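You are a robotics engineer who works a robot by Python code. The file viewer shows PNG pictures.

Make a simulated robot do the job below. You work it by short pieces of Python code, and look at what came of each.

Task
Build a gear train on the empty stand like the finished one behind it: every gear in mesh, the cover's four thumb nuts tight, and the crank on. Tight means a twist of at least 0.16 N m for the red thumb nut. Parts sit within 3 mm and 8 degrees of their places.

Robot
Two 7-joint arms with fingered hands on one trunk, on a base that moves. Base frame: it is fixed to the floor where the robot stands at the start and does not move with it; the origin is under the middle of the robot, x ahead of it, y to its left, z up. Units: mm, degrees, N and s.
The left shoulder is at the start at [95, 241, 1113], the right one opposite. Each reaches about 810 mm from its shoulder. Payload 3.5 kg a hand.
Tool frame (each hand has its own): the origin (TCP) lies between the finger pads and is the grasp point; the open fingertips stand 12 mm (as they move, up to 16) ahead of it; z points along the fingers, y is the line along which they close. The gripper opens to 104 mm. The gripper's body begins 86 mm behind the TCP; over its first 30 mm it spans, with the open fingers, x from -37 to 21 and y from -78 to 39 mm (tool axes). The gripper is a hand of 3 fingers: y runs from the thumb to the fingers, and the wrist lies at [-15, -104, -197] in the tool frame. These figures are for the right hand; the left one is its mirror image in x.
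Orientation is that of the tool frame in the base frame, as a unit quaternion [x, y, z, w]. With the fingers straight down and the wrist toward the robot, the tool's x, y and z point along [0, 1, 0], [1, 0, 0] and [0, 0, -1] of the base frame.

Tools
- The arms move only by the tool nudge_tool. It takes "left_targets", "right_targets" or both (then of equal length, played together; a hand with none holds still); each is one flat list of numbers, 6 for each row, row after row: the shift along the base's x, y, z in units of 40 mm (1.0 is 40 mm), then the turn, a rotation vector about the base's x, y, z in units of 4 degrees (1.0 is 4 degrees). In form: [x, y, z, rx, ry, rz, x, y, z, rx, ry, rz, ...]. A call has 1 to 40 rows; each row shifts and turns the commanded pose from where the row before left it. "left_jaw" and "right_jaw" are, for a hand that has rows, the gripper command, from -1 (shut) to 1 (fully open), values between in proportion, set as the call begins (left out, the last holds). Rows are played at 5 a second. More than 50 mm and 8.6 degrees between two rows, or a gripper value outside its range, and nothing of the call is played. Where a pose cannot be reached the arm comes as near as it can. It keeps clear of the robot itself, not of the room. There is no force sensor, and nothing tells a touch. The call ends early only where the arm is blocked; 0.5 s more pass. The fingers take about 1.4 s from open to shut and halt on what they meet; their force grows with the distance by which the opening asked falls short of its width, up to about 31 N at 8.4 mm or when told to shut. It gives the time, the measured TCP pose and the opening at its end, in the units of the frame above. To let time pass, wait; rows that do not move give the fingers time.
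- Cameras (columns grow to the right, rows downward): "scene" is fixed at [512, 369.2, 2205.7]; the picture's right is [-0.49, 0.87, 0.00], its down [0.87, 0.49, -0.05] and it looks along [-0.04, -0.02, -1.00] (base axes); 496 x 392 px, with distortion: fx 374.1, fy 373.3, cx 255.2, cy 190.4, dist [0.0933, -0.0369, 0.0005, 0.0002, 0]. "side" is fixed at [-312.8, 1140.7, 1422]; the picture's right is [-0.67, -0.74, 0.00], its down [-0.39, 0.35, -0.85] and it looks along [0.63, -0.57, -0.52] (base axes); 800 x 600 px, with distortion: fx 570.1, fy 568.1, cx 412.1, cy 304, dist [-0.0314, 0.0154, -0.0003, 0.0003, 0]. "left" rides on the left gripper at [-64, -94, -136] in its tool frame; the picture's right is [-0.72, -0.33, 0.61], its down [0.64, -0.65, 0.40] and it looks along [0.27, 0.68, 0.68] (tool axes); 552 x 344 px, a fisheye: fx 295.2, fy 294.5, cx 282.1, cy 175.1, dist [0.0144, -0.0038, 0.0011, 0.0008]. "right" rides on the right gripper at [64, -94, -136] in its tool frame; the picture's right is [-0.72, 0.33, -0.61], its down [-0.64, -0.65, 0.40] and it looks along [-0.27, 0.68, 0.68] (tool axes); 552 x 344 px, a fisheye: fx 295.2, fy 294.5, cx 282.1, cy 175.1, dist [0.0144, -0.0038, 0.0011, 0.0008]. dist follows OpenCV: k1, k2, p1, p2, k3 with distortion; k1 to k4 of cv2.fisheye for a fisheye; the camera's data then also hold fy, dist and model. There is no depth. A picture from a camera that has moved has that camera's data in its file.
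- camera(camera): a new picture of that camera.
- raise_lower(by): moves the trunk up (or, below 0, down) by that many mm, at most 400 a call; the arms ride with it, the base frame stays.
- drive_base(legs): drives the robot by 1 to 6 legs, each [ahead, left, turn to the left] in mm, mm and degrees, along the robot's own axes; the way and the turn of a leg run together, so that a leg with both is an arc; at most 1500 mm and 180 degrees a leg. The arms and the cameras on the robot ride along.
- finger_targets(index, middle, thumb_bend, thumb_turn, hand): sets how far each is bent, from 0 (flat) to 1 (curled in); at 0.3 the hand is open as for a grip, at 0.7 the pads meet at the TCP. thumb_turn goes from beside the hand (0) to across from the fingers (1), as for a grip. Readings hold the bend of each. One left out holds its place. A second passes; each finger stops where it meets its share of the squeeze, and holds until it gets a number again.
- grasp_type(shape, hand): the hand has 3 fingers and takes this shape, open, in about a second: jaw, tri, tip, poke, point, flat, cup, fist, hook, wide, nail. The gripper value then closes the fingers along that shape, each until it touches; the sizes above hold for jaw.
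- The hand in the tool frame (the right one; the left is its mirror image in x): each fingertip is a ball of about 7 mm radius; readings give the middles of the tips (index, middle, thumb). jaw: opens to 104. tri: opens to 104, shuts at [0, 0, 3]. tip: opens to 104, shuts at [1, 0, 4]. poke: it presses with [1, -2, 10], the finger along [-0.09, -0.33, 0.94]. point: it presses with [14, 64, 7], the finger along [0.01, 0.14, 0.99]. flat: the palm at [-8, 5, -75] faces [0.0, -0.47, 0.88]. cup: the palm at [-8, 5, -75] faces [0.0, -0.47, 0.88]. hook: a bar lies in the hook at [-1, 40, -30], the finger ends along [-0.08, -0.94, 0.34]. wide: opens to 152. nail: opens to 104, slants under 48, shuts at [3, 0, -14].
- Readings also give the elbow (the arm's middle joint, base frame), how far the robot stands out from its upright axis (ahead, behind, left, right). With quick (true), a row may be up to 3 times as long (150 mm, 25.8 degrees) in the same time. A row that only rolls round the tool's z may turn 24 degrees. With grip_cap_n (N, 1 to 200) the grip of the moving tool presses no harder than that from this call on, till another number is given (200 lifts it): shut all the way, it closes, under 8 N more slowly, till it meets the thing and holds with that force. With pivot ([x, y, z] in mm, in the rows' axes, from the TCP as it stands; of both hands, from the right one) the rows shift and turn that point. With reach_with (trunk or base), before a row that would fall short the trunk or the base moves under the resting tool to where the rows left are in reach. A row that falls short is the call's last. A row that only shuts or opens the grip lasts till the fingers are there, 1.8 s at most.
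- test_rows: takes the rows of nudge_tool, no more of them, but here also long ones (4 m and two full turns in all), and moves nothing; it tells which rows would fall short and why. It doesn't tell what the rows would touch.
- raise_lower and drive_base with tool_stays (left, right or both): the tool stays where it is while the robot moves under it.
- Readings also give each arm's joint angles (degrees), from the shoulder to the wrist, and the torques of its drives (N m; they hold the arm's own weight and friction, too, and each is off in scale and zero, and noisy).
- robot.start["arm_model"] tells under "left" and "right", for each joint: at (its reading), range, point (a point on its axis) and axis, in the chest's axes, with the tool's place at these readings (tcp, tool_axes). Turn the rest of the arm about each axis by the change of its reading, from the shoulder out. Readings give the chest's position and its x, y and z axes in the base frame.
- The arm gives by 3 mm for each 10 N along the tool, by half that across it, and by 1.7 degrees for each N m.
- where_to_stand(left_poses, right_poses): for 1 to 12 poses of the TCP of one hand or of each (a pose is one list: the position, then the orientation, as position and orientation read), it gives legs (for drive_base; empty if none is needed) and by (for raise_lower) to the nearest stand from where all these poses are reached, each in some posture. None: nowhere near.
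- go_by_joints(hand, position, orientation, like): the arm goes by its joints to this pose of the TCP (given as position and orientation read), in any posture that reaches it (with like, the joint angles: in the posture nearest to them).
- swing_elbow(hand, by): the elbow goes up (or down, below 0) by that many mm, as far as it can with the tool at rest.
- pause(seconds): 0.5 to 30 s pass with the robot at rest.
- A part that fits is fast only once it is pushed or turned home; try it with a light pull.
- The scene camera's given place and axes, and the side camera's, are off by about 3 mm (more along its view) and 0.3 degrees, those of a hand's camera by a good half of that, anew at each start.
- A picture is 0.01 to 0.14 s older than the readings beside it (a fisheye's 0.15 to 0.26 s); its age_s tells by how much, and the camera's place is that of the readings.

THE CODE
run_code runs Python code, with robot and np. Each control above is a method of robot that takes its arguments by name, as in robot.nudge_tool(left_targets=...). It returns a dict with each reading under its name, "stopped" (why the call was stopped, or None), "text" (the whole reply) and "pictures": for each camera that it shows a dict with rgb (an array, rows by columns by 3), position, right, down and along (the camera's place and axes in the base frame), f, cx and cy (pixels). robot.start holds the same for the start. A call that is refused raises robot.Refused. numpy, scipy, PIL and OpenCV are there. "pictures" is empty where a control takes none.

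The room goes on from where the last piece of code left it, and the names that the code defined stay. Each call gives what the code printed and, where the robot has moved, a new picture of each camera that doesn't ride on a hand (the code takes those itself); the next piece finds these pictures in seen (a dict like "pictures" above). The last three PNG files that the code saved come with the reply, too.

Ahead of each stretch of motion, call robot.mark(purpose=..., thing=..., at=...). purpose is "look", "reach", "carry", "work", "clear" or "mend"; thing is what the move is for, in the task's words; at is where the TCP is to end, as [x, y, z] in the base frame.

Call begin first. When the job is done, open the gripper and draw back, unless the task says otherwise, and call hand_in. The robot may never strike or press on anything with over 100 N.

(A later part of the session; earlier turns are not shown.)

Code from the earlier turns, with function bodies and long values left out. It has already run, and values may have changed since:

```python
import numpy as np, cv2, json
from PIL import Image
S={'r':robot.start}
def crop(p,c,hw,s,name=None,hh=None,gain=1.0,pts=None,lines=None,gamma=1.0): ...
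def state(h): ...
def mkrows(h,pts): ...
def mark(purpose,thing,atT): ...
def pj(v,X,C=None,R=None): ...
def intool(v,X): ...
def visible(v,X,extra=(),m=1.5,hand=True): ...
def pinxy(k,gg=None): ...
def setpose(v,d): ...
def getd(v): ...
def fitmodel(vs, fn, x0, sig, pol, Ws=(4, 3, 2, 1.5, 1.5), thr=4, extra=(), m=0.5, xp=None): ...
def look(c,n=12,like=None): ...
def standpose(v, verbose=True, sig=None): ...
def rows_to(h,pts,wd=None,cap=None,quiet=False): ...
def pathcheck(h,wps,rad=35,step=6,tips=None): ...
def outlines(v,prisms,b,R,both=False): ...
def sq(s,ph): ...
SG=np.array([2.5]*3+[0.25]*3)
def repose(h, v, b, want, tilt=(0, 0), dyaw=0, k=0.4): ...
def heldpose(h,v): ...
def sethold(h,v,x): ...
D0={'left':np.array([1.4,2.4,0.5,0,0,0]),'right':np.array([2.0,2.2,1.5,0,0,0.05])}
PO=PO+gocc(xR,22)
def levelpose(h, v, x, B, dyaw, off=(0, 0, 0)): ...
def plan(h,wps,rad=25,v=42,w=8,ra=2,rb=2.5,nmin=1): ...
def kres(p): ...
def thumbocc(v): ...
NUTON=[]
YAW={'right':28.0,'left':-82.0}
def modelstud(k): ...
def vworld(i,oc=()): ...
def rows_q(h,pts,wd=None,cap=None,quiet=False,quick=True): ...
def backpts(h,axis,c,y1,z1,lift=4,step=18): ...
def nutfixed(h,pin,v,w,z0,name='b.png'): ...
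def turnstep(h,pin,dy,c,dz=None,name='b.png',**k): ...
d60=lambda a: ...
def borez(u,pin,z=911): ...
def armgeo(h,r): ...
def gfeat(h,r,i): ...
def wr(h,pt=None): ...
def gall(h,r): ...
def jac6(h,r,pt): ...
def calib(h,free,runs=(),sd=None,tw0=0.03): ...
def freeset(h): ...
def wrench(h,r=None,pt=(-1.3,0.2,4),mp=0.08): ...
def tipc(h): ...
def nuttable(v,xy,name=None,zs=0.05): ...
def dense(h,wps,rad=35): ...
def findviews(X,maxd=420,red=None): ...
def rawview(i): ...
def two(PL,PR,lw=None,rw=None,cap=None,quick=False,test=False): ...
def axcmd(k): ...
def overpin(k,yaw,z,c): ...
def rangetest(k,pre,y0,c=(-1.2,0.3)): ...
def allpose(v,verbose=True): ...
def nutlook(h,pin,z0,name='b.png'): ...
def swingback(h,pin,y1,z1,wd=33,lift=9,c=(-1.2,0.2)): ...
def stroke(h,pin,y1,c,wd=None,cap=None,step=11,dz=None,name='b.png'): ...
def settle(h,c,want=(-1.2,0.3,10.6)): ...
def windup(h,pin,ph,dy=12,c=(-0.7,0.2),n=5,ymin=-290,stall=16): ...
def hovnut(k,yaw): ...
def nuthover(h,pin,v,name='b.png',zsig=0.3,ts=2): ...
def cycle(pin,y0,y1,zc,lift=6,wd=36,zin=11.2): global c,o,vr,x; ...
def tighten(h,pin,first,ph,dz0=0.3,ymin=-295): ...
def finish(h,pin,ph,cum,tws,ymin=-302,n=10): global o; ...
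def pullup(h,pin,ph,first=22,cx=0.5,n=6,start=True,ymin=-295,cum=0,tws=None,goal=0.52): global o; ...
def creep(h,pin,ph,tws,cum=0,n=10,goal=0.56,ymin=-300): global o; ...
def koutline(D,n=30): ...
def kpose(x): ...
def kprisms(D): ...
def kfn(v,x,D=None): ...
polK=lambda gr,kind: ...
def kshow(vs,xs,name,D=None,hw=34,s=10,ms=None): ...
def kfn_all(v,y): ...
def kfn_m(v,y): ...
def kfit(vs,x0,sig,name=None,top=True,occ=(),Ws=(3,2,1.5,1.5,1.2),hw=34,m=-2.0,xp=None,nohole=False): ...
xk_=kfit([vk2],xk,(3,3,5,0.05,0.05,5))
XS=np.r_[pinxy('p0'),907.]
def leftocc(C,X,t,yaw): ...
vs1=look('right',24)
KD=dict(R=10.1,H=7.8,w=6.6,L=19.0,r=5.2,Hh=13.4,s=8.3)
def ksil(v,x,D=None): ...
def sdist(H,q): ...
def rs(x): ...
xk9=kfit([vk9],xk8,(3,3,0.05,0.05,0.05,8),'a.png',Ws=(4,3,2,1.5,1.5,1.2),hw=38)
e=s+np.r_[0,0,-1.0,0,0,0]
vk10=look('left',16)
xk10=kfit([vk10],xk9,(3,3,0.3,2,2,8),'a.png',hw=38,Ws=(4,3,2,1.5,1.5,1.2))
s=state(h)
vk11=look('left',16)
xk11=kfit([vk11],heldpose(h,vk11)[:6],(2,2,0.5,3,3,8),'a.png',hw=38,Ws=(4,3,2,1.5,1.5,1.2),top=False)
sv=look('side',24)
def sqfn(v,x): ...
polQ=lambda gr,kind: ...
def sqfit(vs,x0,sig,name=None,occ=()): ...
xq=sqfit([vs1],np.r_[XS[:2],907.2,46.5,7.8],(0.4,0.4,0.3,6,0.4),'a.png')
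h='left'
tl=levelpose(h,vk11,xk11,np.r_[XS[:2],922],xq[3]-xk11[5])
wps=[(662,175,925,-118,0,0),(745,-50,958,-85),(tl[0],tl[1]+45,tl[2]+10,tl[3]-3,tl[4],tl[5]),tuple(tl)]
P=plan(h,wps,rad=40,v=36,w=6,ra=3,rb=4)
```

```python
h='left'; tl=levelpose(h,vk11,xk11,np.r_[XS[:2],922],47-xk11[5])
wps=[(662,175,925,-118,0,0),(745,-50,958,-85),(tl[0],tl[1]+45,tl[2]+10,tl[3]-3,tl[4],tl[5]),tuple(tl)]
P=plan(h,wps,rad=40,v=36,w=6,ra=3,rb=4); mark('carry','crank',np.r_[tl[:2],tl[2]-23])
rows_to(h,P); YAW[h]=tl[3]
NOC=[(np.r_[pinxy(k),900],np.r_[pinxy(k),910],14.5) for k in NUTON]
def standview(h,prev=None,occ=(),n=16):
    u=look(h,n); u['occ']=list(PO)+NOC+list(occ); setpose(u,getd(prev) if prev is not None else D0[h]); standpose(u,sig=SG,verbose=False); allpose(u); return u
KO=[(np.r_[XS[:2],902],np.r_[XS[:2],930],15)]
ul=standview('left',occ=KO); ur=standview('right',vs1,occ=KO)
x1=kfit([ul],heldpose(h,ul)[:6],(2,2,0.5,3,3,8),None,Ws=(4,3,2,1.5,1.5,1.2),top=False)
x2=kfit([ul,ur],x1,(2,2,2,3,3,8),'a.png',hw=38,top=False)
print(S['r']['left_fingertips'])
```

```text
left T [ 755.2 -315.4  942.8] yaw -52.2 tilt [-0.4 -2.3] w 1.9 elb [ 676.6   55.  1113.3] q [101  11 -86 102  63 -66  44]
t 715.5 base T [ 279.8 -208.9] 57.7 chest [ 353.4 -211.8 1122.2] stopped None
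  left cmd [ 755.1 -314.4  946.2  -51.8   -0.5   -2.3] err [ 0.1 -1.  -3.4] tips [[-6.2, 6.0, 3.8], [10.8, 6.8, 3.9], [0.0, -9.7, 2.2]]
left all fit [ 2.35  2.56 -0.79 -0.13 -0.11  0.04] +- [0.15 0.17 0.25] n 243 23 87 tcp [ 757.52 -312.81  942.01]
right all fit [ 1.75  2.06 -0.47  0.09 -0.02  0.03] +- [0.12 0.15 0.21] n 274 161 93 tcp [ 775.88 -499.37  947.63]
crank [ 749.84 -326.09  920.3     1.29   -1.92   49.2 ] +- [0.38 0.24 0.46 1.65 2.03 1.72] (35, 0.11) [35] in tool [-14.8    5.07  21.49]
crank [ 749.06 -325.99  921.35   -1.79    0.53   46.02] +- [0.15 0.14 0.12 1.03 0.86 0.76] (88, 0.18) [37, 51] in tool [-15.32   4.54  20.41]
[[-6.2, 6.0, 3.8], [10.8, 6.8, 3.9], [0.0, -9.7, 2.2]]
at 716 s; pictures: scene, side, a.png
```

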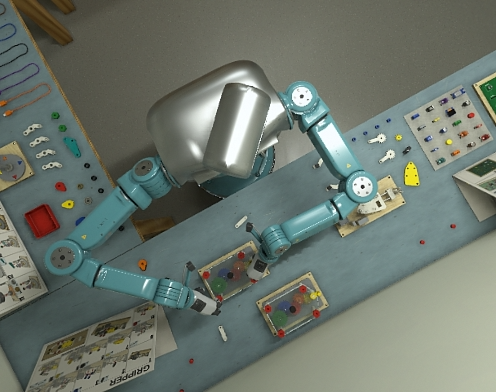

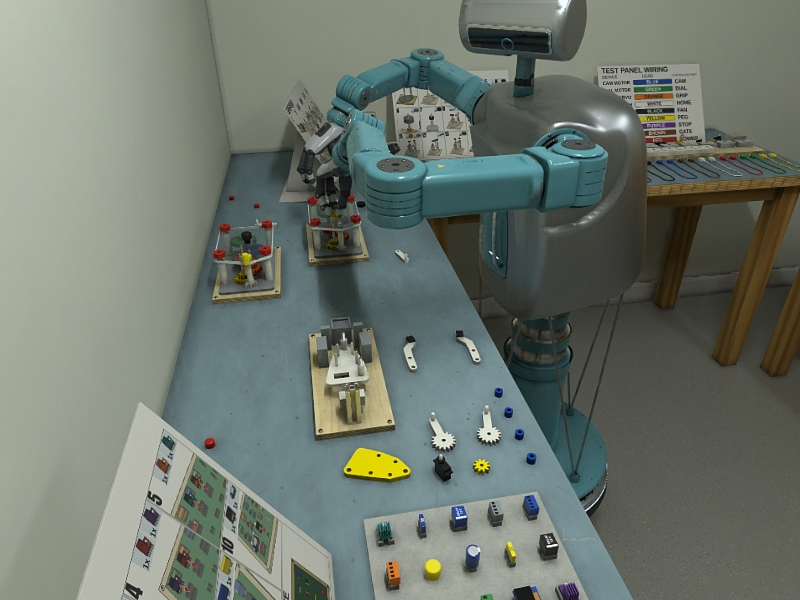

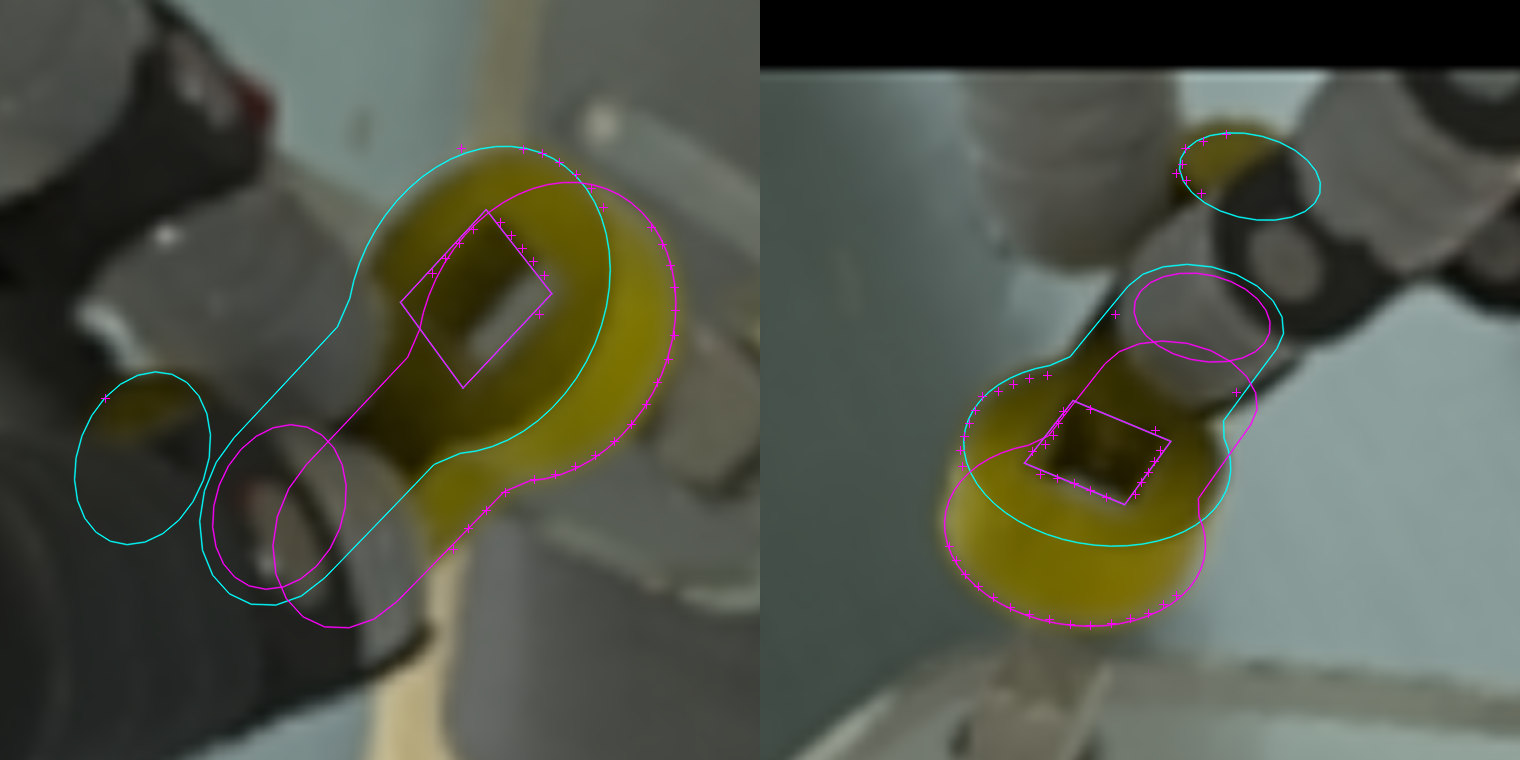

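```python
def yview(v):
    u=dict(v); p=dict(v['p']); im=v['p']['img'].astype(np.float32); Y=0.5*(im[...,0]+im[...,1])
    ch=(Y-im[...,2])/(Y+12); p['img']=np.dstack([60*np.log(Y+10)-170,130*ch+20,np.clip(2.2*(Y-im[...,2]),0,255)]).astype(np.float32); u['p']=p; return u
def kfn2(v,x):
    X,T,O,ok,kind=kfn(v,x); vw=v['C']-X; vw/=np.linalg.norm(vw,axis=1)[:,None]; fr=(vw*O).sum(1); kind=kind.copy()
    ok=ok&~((kind==0)&(fr>-0.12)&(fr<0.3))&~((kind==3)&(fr>-0.05)); kind[(kind==0)&(fr>0.2)]=5; kind[(kind==1)&(fr<0)]=6
    if np.linalg.norm(v['t']-x[:3])<90: ok=ok&visible(v,X,thumbocc(v),m=-2.0,hand=False)
    return X,T,O,ok,kind
def polY(gr,kind):
    k=kind[:,None]; return np.where(k==5,np.abs(gr[...,0])*1.6,np.where(k==1,-gr[...,0]*1.6,np.where(k==6,np.maximum(-gr[...,1],-gr[...,0]*1.6),-gr[...,1])))
def kfit2(vs,x0,sig,name=None,Ws=(3,2,1.5,1.5,1.2),hw=34,xp=None,occ=()):
    x,sd,ms,q=fitmodel([yview(v) for v in vs],kfn2,x0,sig,polY,Ws=Ws,thr=5,m=-0.5,xp=xp,extra=list(occ))
    with np.printoptions(precision=2): print('crank',x,'+-',sd,q,[len(m_[1]) for m_ in ms],'in tool',intool(vs[0],x[:3]))
    if name:
        b,R=kpose(x); Image.fromarray(np.hstack([crop(v['p'],pj(v,b+R@[5,0,5])[0],hw,12,None,lines=outlines(v,kprisms(KD),b,R,True)+[(l,(0,255,0)) for l in outlines(v,[(sq(7.8,xq[3]),-10,0)],xq[:3],np.eye(3))],pts=m[2] if len(m[2]) else None,gamma=0.6,gain=1.3) for v,m in zip(vs,ms)])).save(name)
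    return x
xq[3]=47
x3=kfit2([ul],x1,(2,2,0.5,3,3,8)); x4=kfit2([ul,ur],x2,(2,2,2,3,3,8),'a.png')
Image.fromarray(np.hstack([crop(v['p'],pj(v,np.r_[XS[:2],917])[0],36,12,None,gamma=0.6,gain=1.3) for v in (ul,ur)])).save('b.png')
```

```text
crank [ 749.58 -325.61  920.01    4.39    0.86   48.02] +- [0.35 0.23 0.46 1.05 0.96 1.32] (61, 0.17) [61] in tool [-14.72   4.52  21.77]
crank [ 748.96 -325.78  921.05   -1.13    0.74   45.71] +- [0.15 0.13 0.11 0.69 0.73 0.61] (119, 0.27) [60, 59] in tool [-15.28   4.31  20.7 ]
at 716 s; pictures: a.png, b.png
```

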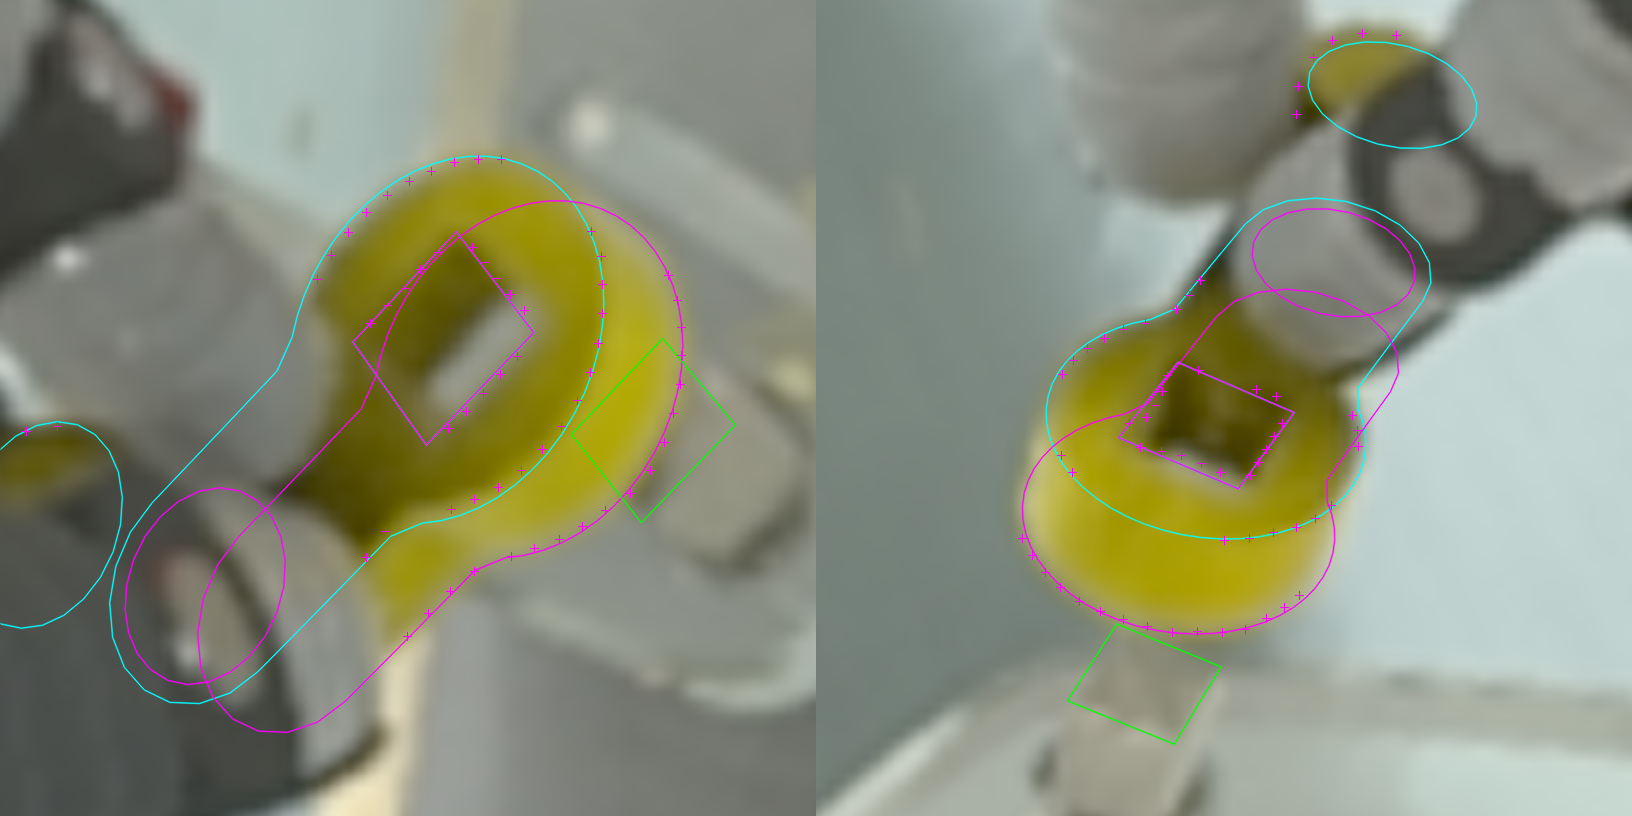

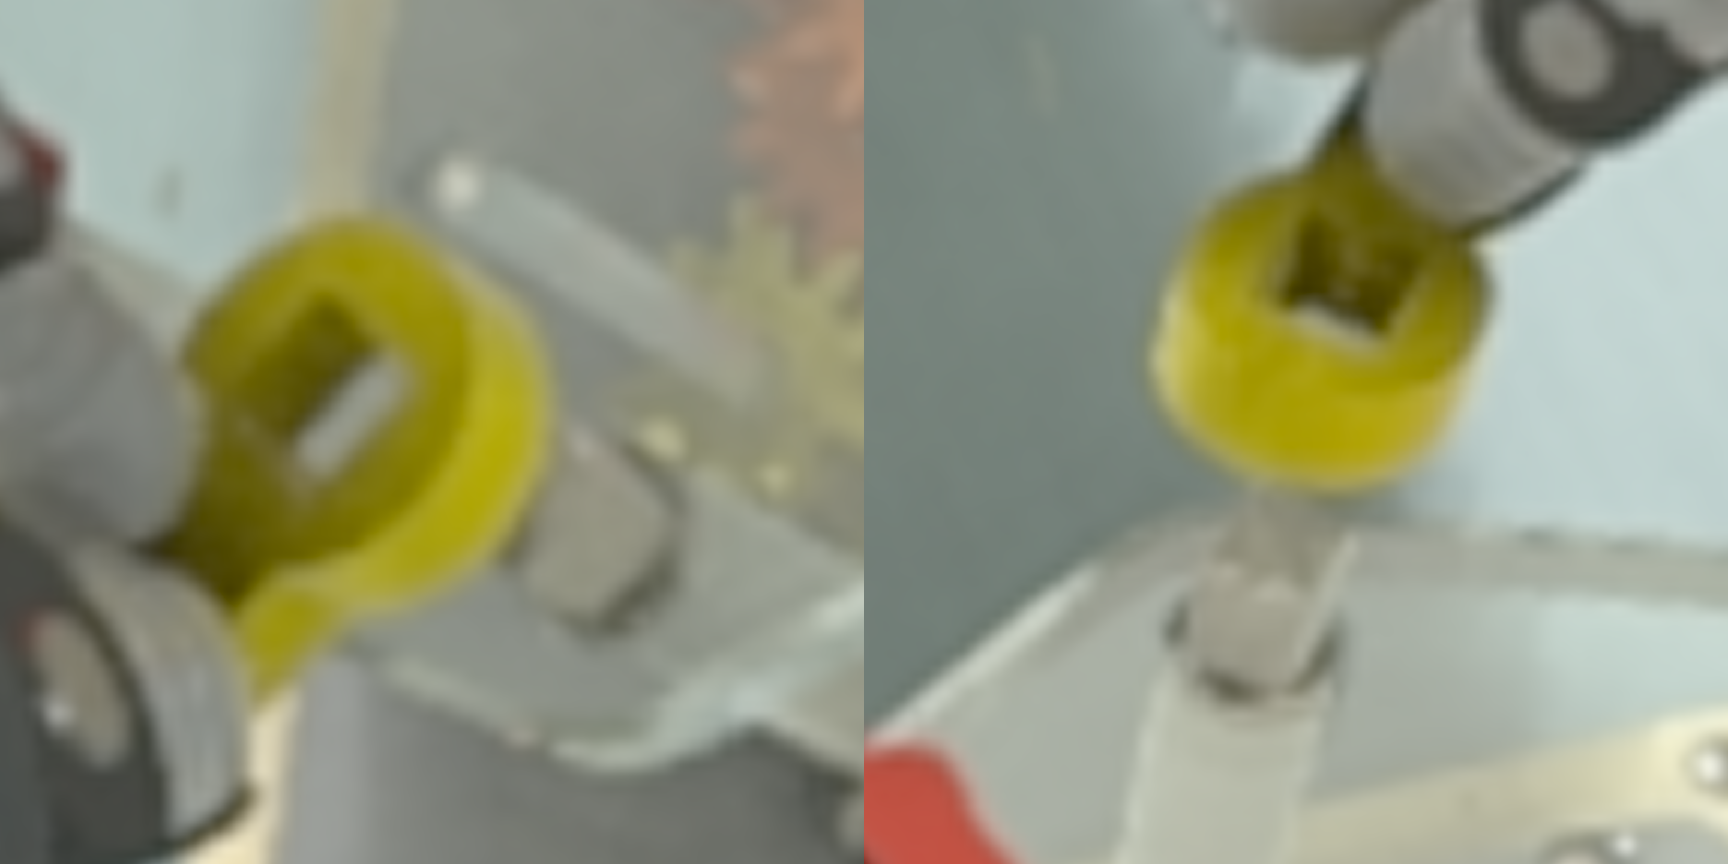

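```python
h='left'; sethold(h,ul,x4); s=state(h); s[3]=YAW[h]; e=s+np.r_[0.1,-0.8,-10.3,0.3,0,0]
rows_to(h,[s+(e-s)*f for f in (0.25,0.6,0.88,1.0)],quiet=True); YAW[h]=e[3]; wr(h)
def kcheck(name='a.png',zs=1.5):
    global ul,ur,xk_
    ul=standview('left',ul,occ=KO); ur=standview('right',ur,occ=KO); x0=heldpose('left',ul)[:6]
    kfit2([ul],x0,(2,2,0.3,1.5,1.5,8)); xk_=kfit2([ul,ur],x0,(2,2,zs,3,3,8),name)
    print('shaft - hole',np.round(xq[:2]-xk_[:2],2),'bottom over shaft top %.2f'%(xk_[2]-907.2),'turn %.1f'%(xq[3]-xk_[5]),'tips',S['r']['left_fingertips']); return xk_
x5=kcheck()
```

```text
F  -0.1   0.5   0.5  M  0.01 -0.00 twist  0.03 +- 0.07  e7 -0.02
left all fit [ 1.83  3.61 -0.74 -0.13 -0.12 -0.13] +- [0.14 0.17 0.26] n 236 23 83 tcp [ 756.54 -313.83  932.36]
right all fit [ 1.76  2.19 -0.45  0.09 -0.    0.02] +- [0.12 0.15 0.21] n 275 157 92 tcp [ 775.86 -499.38  947.55]
crank [ 747.76 -326.88  911.35   -0.41    2.24   45.74] +- [0.25 0.18 0.29 1.01 0.85 1.29] (61, 0.28) [61] in tool [-15.51   4.08  20.77]
crank [ 747.88 -326.59  911.61    0.1     1.37   46.93] +- [0.15 0.11 0.11 0.67 0.64 0.56] (121, 0.31) [58, 63] in tool [-15.23   3.94  20.52]
shaft - hole [ 1.3 -0.1] bottom over shaft top 4.41 turn 0.1 tips [[-6.2, 6.0, 3.8], [10.8, 6.8, 3.9], [0.0, -9.7, 2.2]]
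at 717 s; pictures: scene, side, a.png
```

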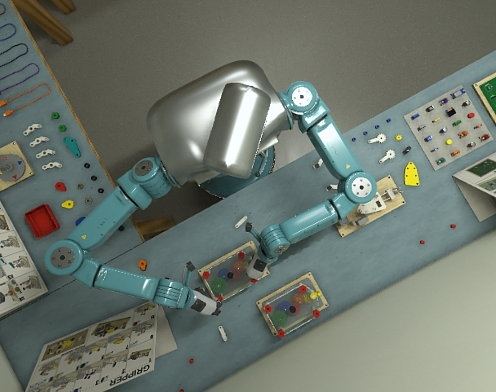

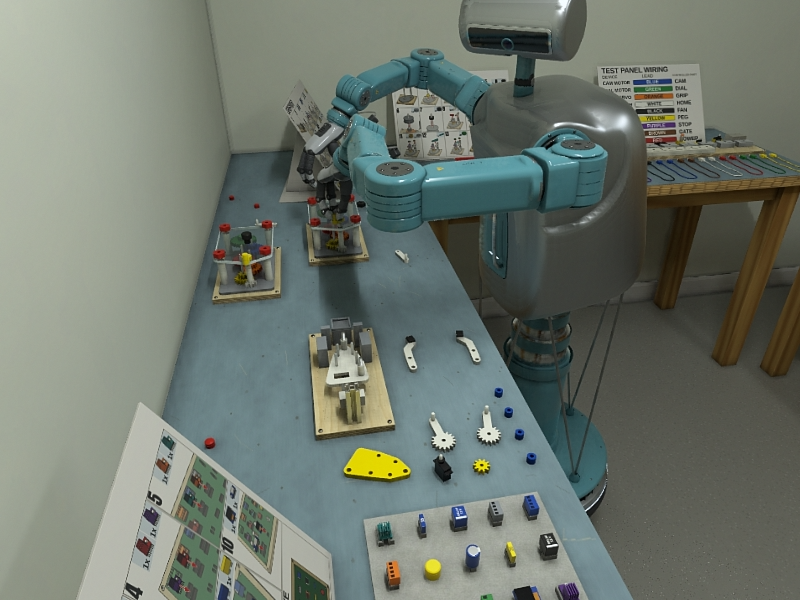

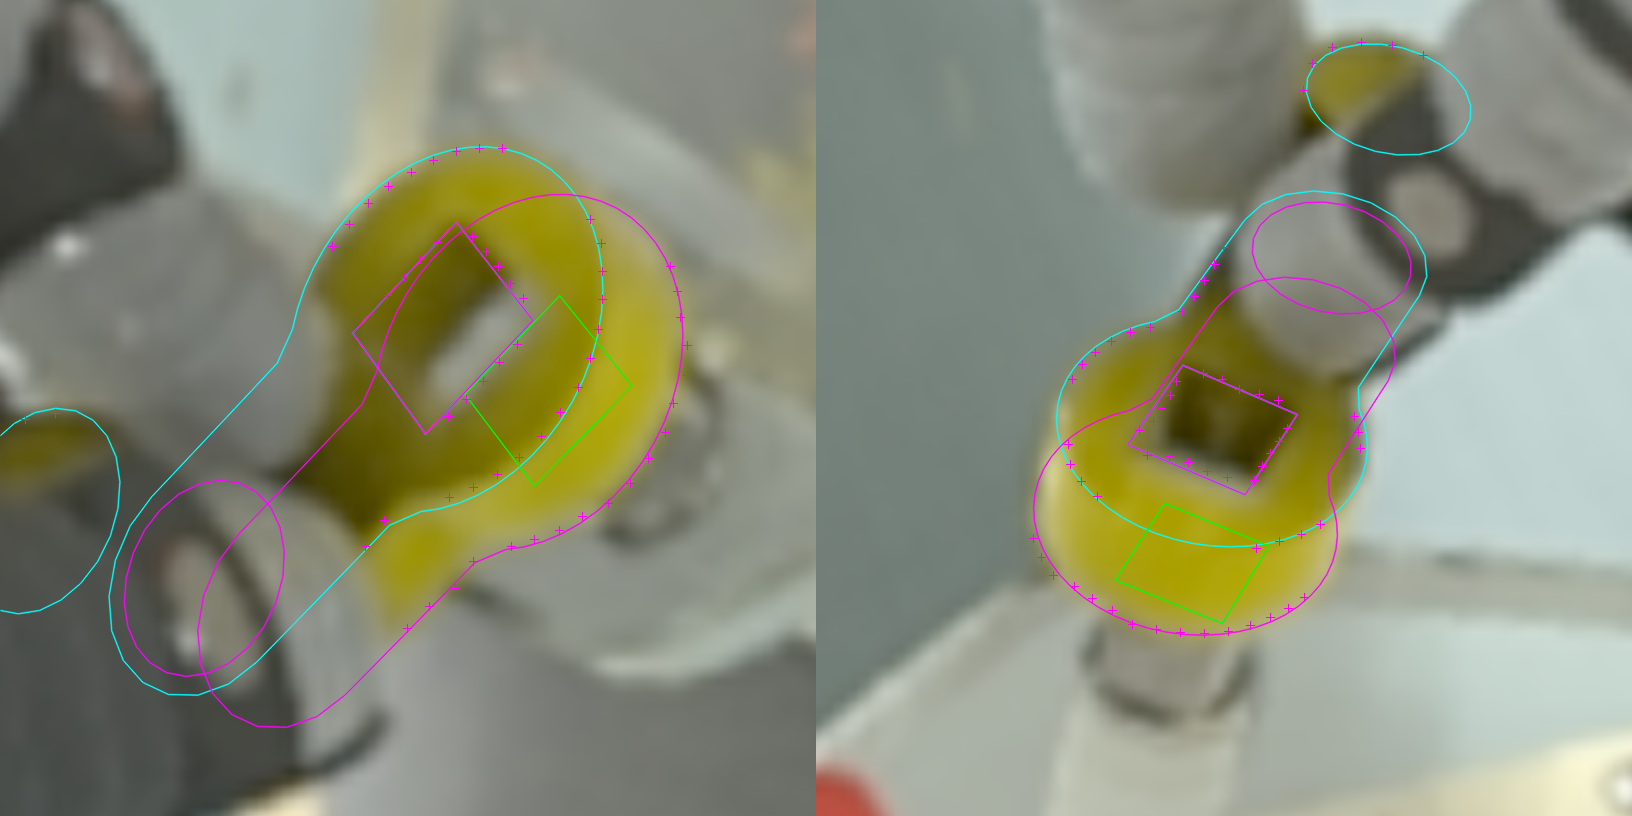

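```python
h='left'; sethold(h,ul,x5); s=state(h); s[3]=YAW[h]; e=s+np.r_[1.1,-0.1,-3.0,0,0,0]
rows_to(h,[s+(e-s)*f for f in (0.45,0.85,1.0)],quiet=True); wr(h)
x6=kcheck()
```

```text
F   0.0   0.4   0.4  M -0.02 -0.00 twist  0.03 +- 0.07  e7 -0.01
left all fit [ 1.45  3.51  0.17 -0.25 -0.11 -0.16] +- [0.13 0.15 0.23] n 235 24 87 tcp [ 757.64 -313.46  929.77]
right all fit [ 1.68  2.48 -0.37 -0.02 -0.07  0.03] +- [0.12 0.15 0.21] n 277 153 93 tcp [ 775.84 -499.17  947.63]
crank [ 748.71 -326.15  908.86    1.7     2.6    46.56] +- [0.26 0.19 0.29 1.01 0.89 1.25] (62, 0.24) [62] in tool [-15.4    3.7   20.67]
crank [ 748.94 -325.85  909.11    0.32    1.27   46.27] +- [0.15 0.13 0.12 0.67 0.61 0.58] (118, 0.24) [59, 59] in tool [-15.03   3.62  20.42]
shaft - hole [ 0.2 -0.9] bottom over shaft top 1.91 turn 0.7 tips [[-6.2, 6.0, 3.8], [10.8, 6.8, 3.9], [-0.2, -8.7, 2.0]]
at 717 s; pictures: scene, side, a.png
```

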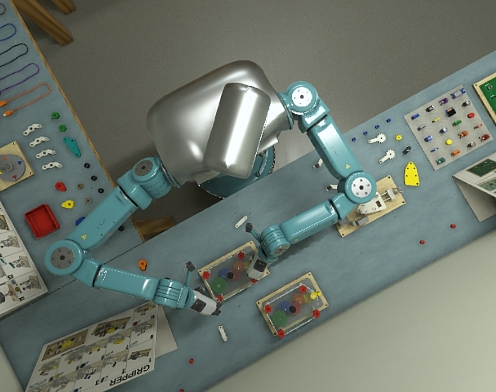

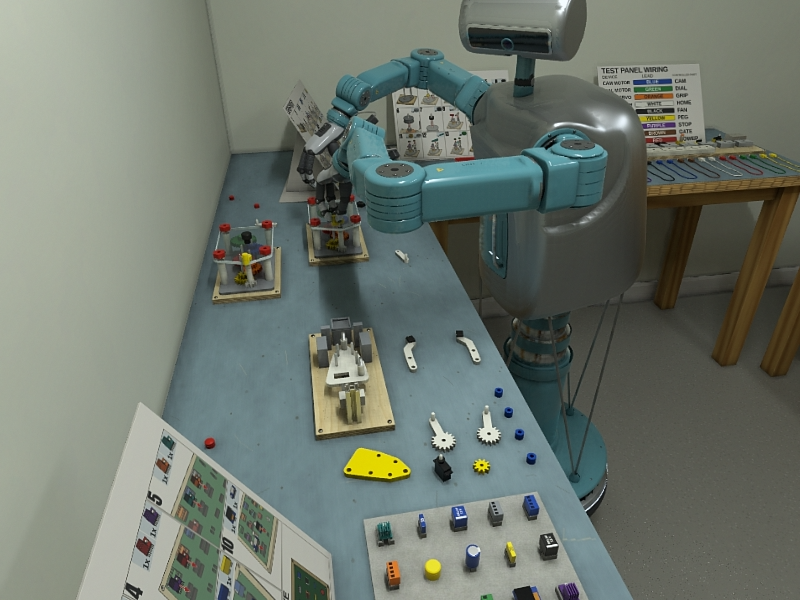

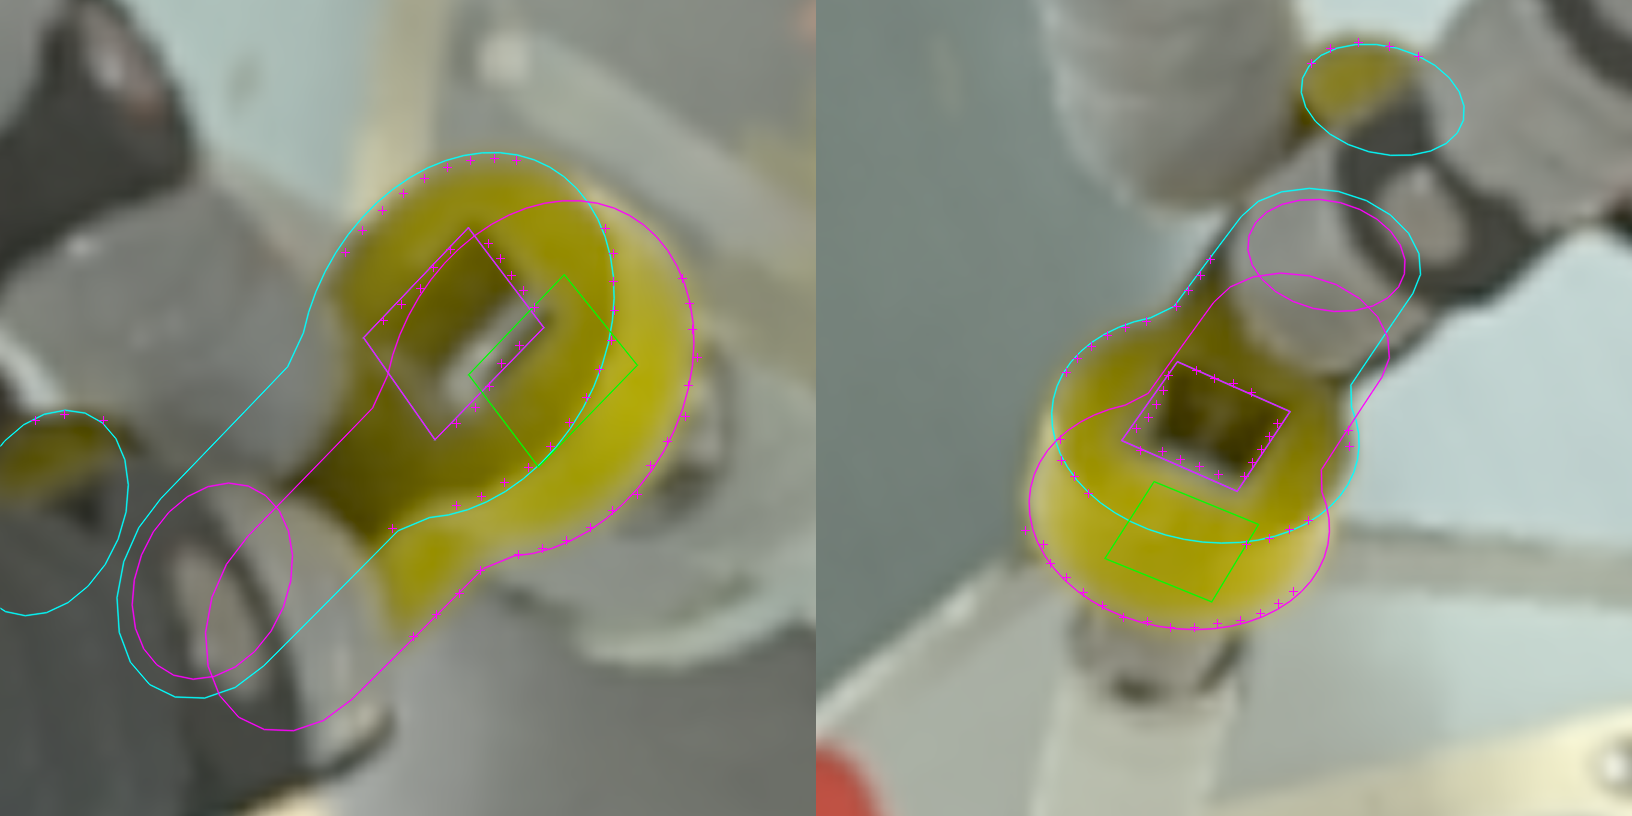

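```python
h='left'; sethold(h,ul,x6); s=state(h); s[3]=YAW[h]; d=np.r_[0.15,-0.65,0,0.3,0,0]
rows_to(h,[s+d+np.r_[0,0,-z_,0,0,0] for z_ in (0.6,1.6,2.8,3.8,4.4)],quiet=True); YAW[h]+=0.3; wr(h)
x7=kcheck()
```

```text
F  -0.0   0.1   0.2  M -0.03  0.02 twist -0.05 +- 0.07  e7  0.04
left all fit [ 1.54  3.32 -0.31 -0.19 -0.18 -0.01] +- [0.13 0.14 0.23] n 235 25 87 tcp [ 758.4  -314.54  924.79]
right all fit [ 1.72  2.3  -0.41  0.08 -0.02  0.02] +- [0.12 0.16 0.21] n 277 151 92 tcp [ 775.82 -499.27  947.59]
crank [ 749.36 -326.86  903.98    2.37    2.87   46.56] +- [0.27 0.21 0.29 1.   0.89 1.3 ] (61, 0.25) [61] in tool [-15.27   3.39  20.54]
crank [ 749.59 -326.84  904.02    1.11    2.14   47.  ] +- [0.15 0.12 0.11 0.68 0.59 0.56] (120, 0.24) [60, 60] in tool [-15.07   3.52  20.51]
shaft - hole [-0.5  0.1] bottom over shaft top -3.18 turn 0.0 tips [[-6.2, 6.0, 3.8], [10.8, 6.8, 3.9], [-0.2, -8.7, 2.0]]
at 719 s; pictures: scene, side, a.png
```

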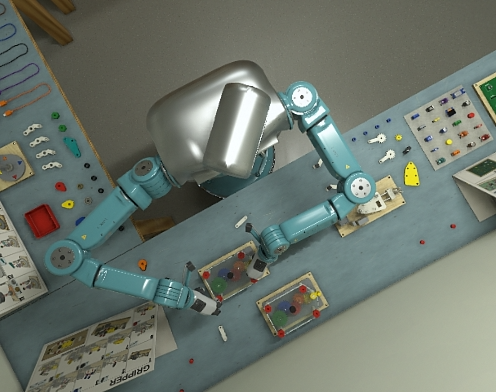

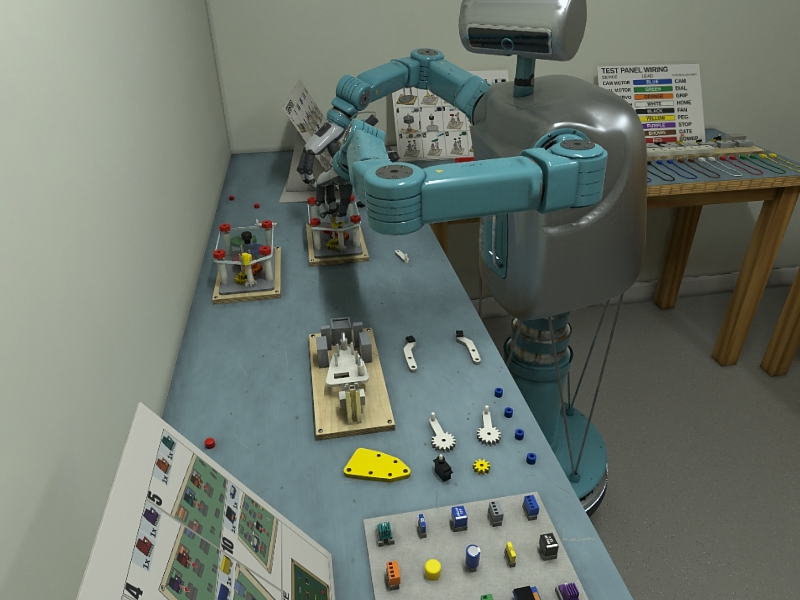

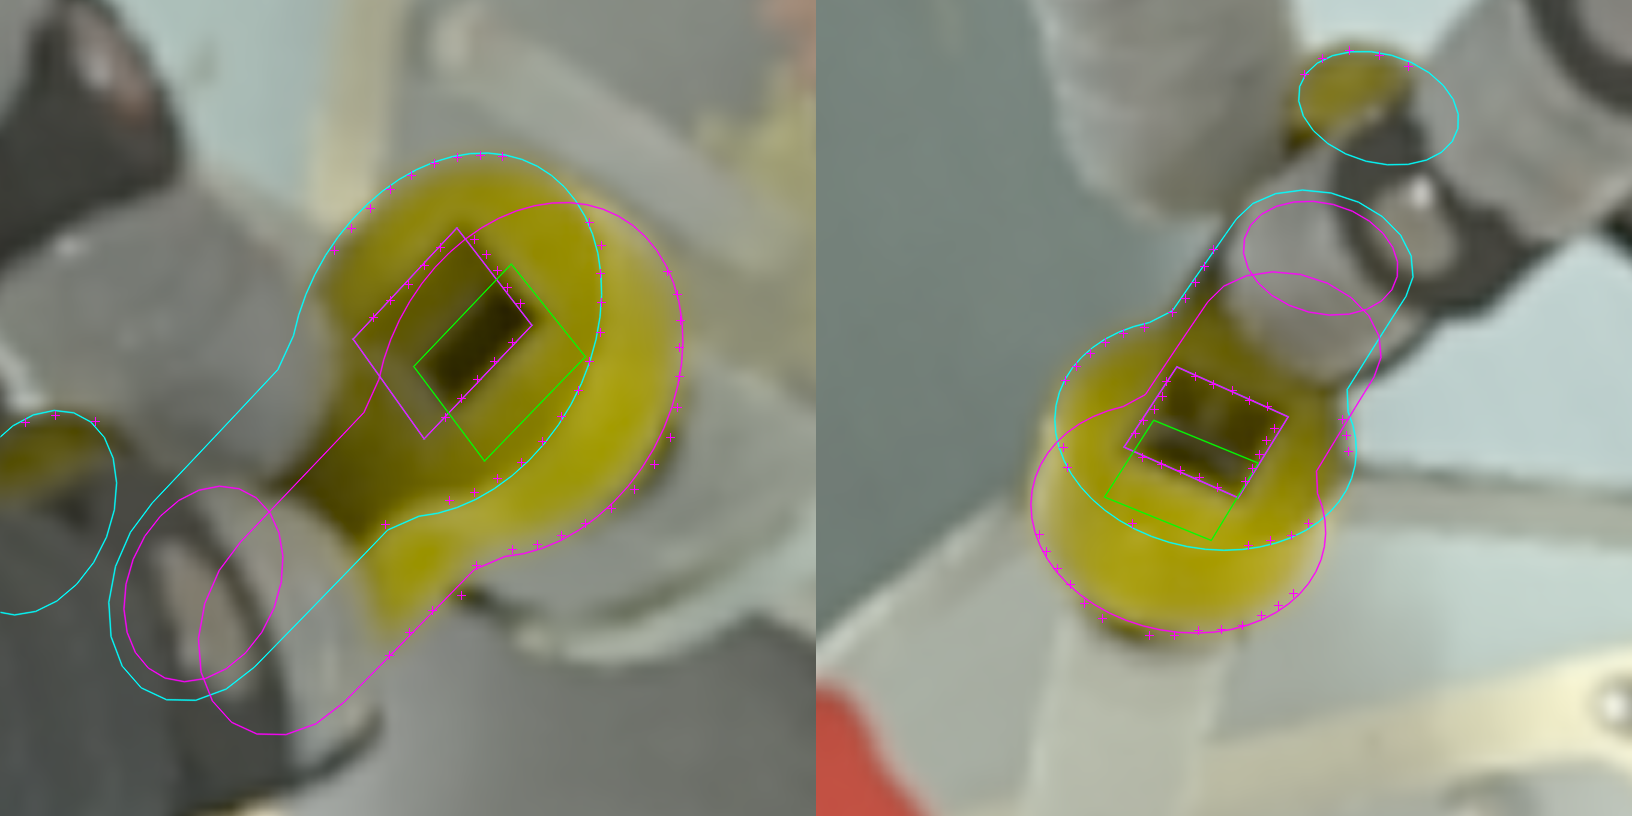

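```python
h='left'; sethold(h,ul,x7); s=state(h); s[3]=YAW[h]
e=repose(h,ul,x7[:3],np.r_[749.2,-326.8,898.2],tilt=(-0.8,-1.6),k=0); print(s,e)
rows_to(h,[s+(e-s)*f for f in (0.2,0.45,0.7,0.9,1.0)],quiet=True); YAW[h]=e[3]; wr(h)
x8=kcheck()
```

```text
[ 756.4 -315.9  928.5  -51.2   -0.5   -2.3] [ 755.4 -315.6  922.7  -51.2   -1.3   -3.9]
   F  -0.6   0.1   0.1  M  0.01  0.01 twist -0.02 +- 0.07  e7  0.03
left all fit [ 2.35  2.69  0.02 -0.23 -0.21 -0.08] +- [0.12 0.13 0.23] n 222 26 81 tcp [ 756.79 -313.96  918.62]
right all fit [ 1.84  2.34 -0.41  0.08  0.    0.03] +- [0.12 0.16 0.21] n 269 150 95 tcp [ 775.94 -499.23  947.59]
crank [ 750.06 -327.77  897.76    2.64    3.1    53.32] +- [0.26 0.19 0.29 0.96 0.88 1.31] (59, 0.26) [59] in tool [-14.62   5.43  20.68]
crank [ 748.16 -326.8   899.57    4.18    6.04   51.07] +- [0.17 0.12 0.13 0.69 0.67 0.81] (107, 0.26) [58, 49] in tool [-15.44   3.59  18.73]
shaft - hole [1.  0.1] bottom over shaft top -7.63 turn -4.1 tips [[-5.1, 4.5, 2.8], [13.2, 6.1, 2.8], [0.0, -8.4, 2.7]]
at 720 s; pictures: scene, side, a.png
```

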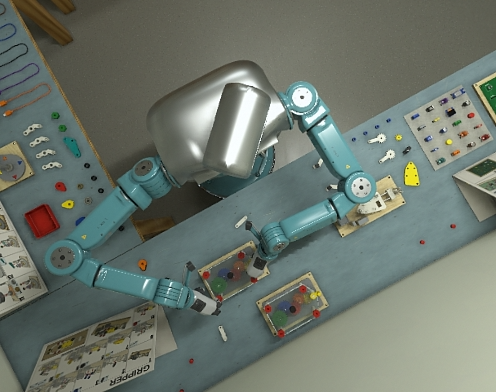

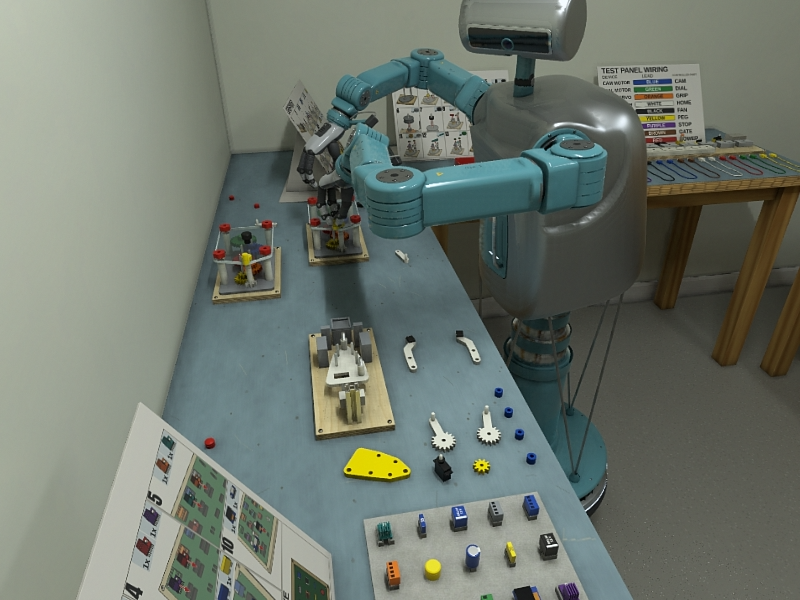

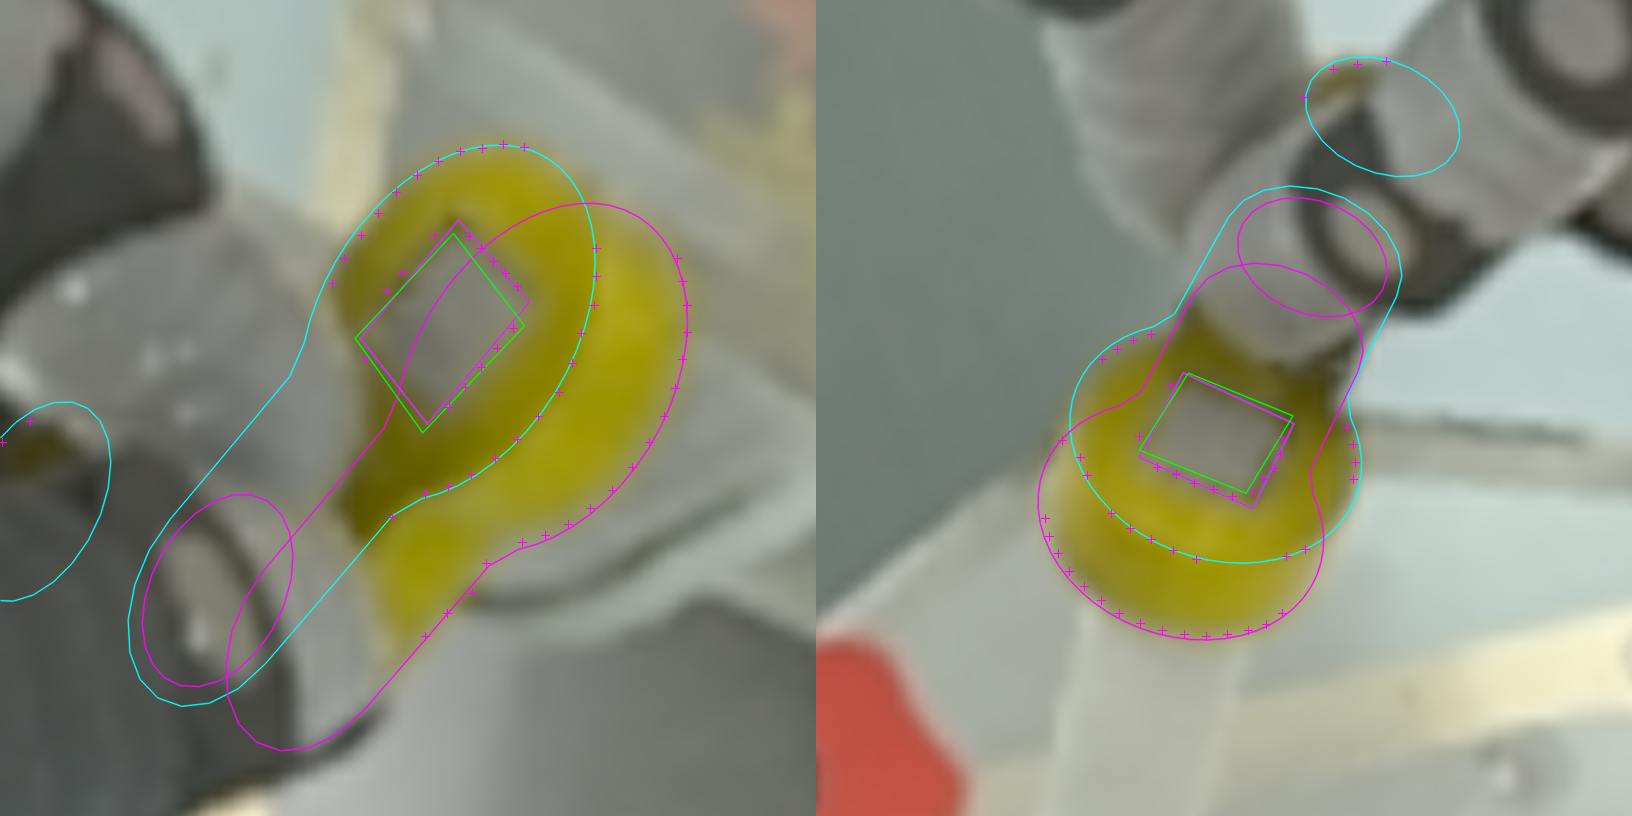

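```python
Image.fromarray(np.hstack([crop(v['p'],pj(v,np.r_[XS[:2]+[3,3],907])[0],36,12,None,gamma=0.6,gain=1.3) for v in (ul,ur)])).save('b.png')
x9=kfit2([ul,ur],np.r_[749.1,-326.8,899,0,0,50],(0.3,0.3,2,3,3,8),'a.png')
for vs_ in ([ul],[ur]): kfit2(vs_,np.r_[749.1,-326.8,899,0,0,50],(0.3,0.3,2,3,3,8))
print(S['r']['left_grip_width'],tipc('left'))
```

```text
crank [ 748.91 -326.89  899.51    4.      2.97   54.41] +- [0.15 0.13 0.12 0.75 0.78 1.12] (107, 0.2) [60, 47] in tool [-14.92   4.13  18.84]
crank [ 749.1  -327.04  898.7     4.87    4.39   54.68] +- [0.26 0.19 0.39 0.84 0.92 1.49] (58, 0.17) [58] in tool [-14.88   4.32  19.67]
crank [ 749.27 -326.76  899.09    0.52    0.52   45.14] +- [0.23 0.28 0.42 1.48 1.39 1.47] (47, 0.28) [47] in tool [169.77  40.43  48.53]
3.1 (array([4.4, 0.8]), np.float64(10.229239352961702))
at 720 s; pictures: b.png, a.png
```

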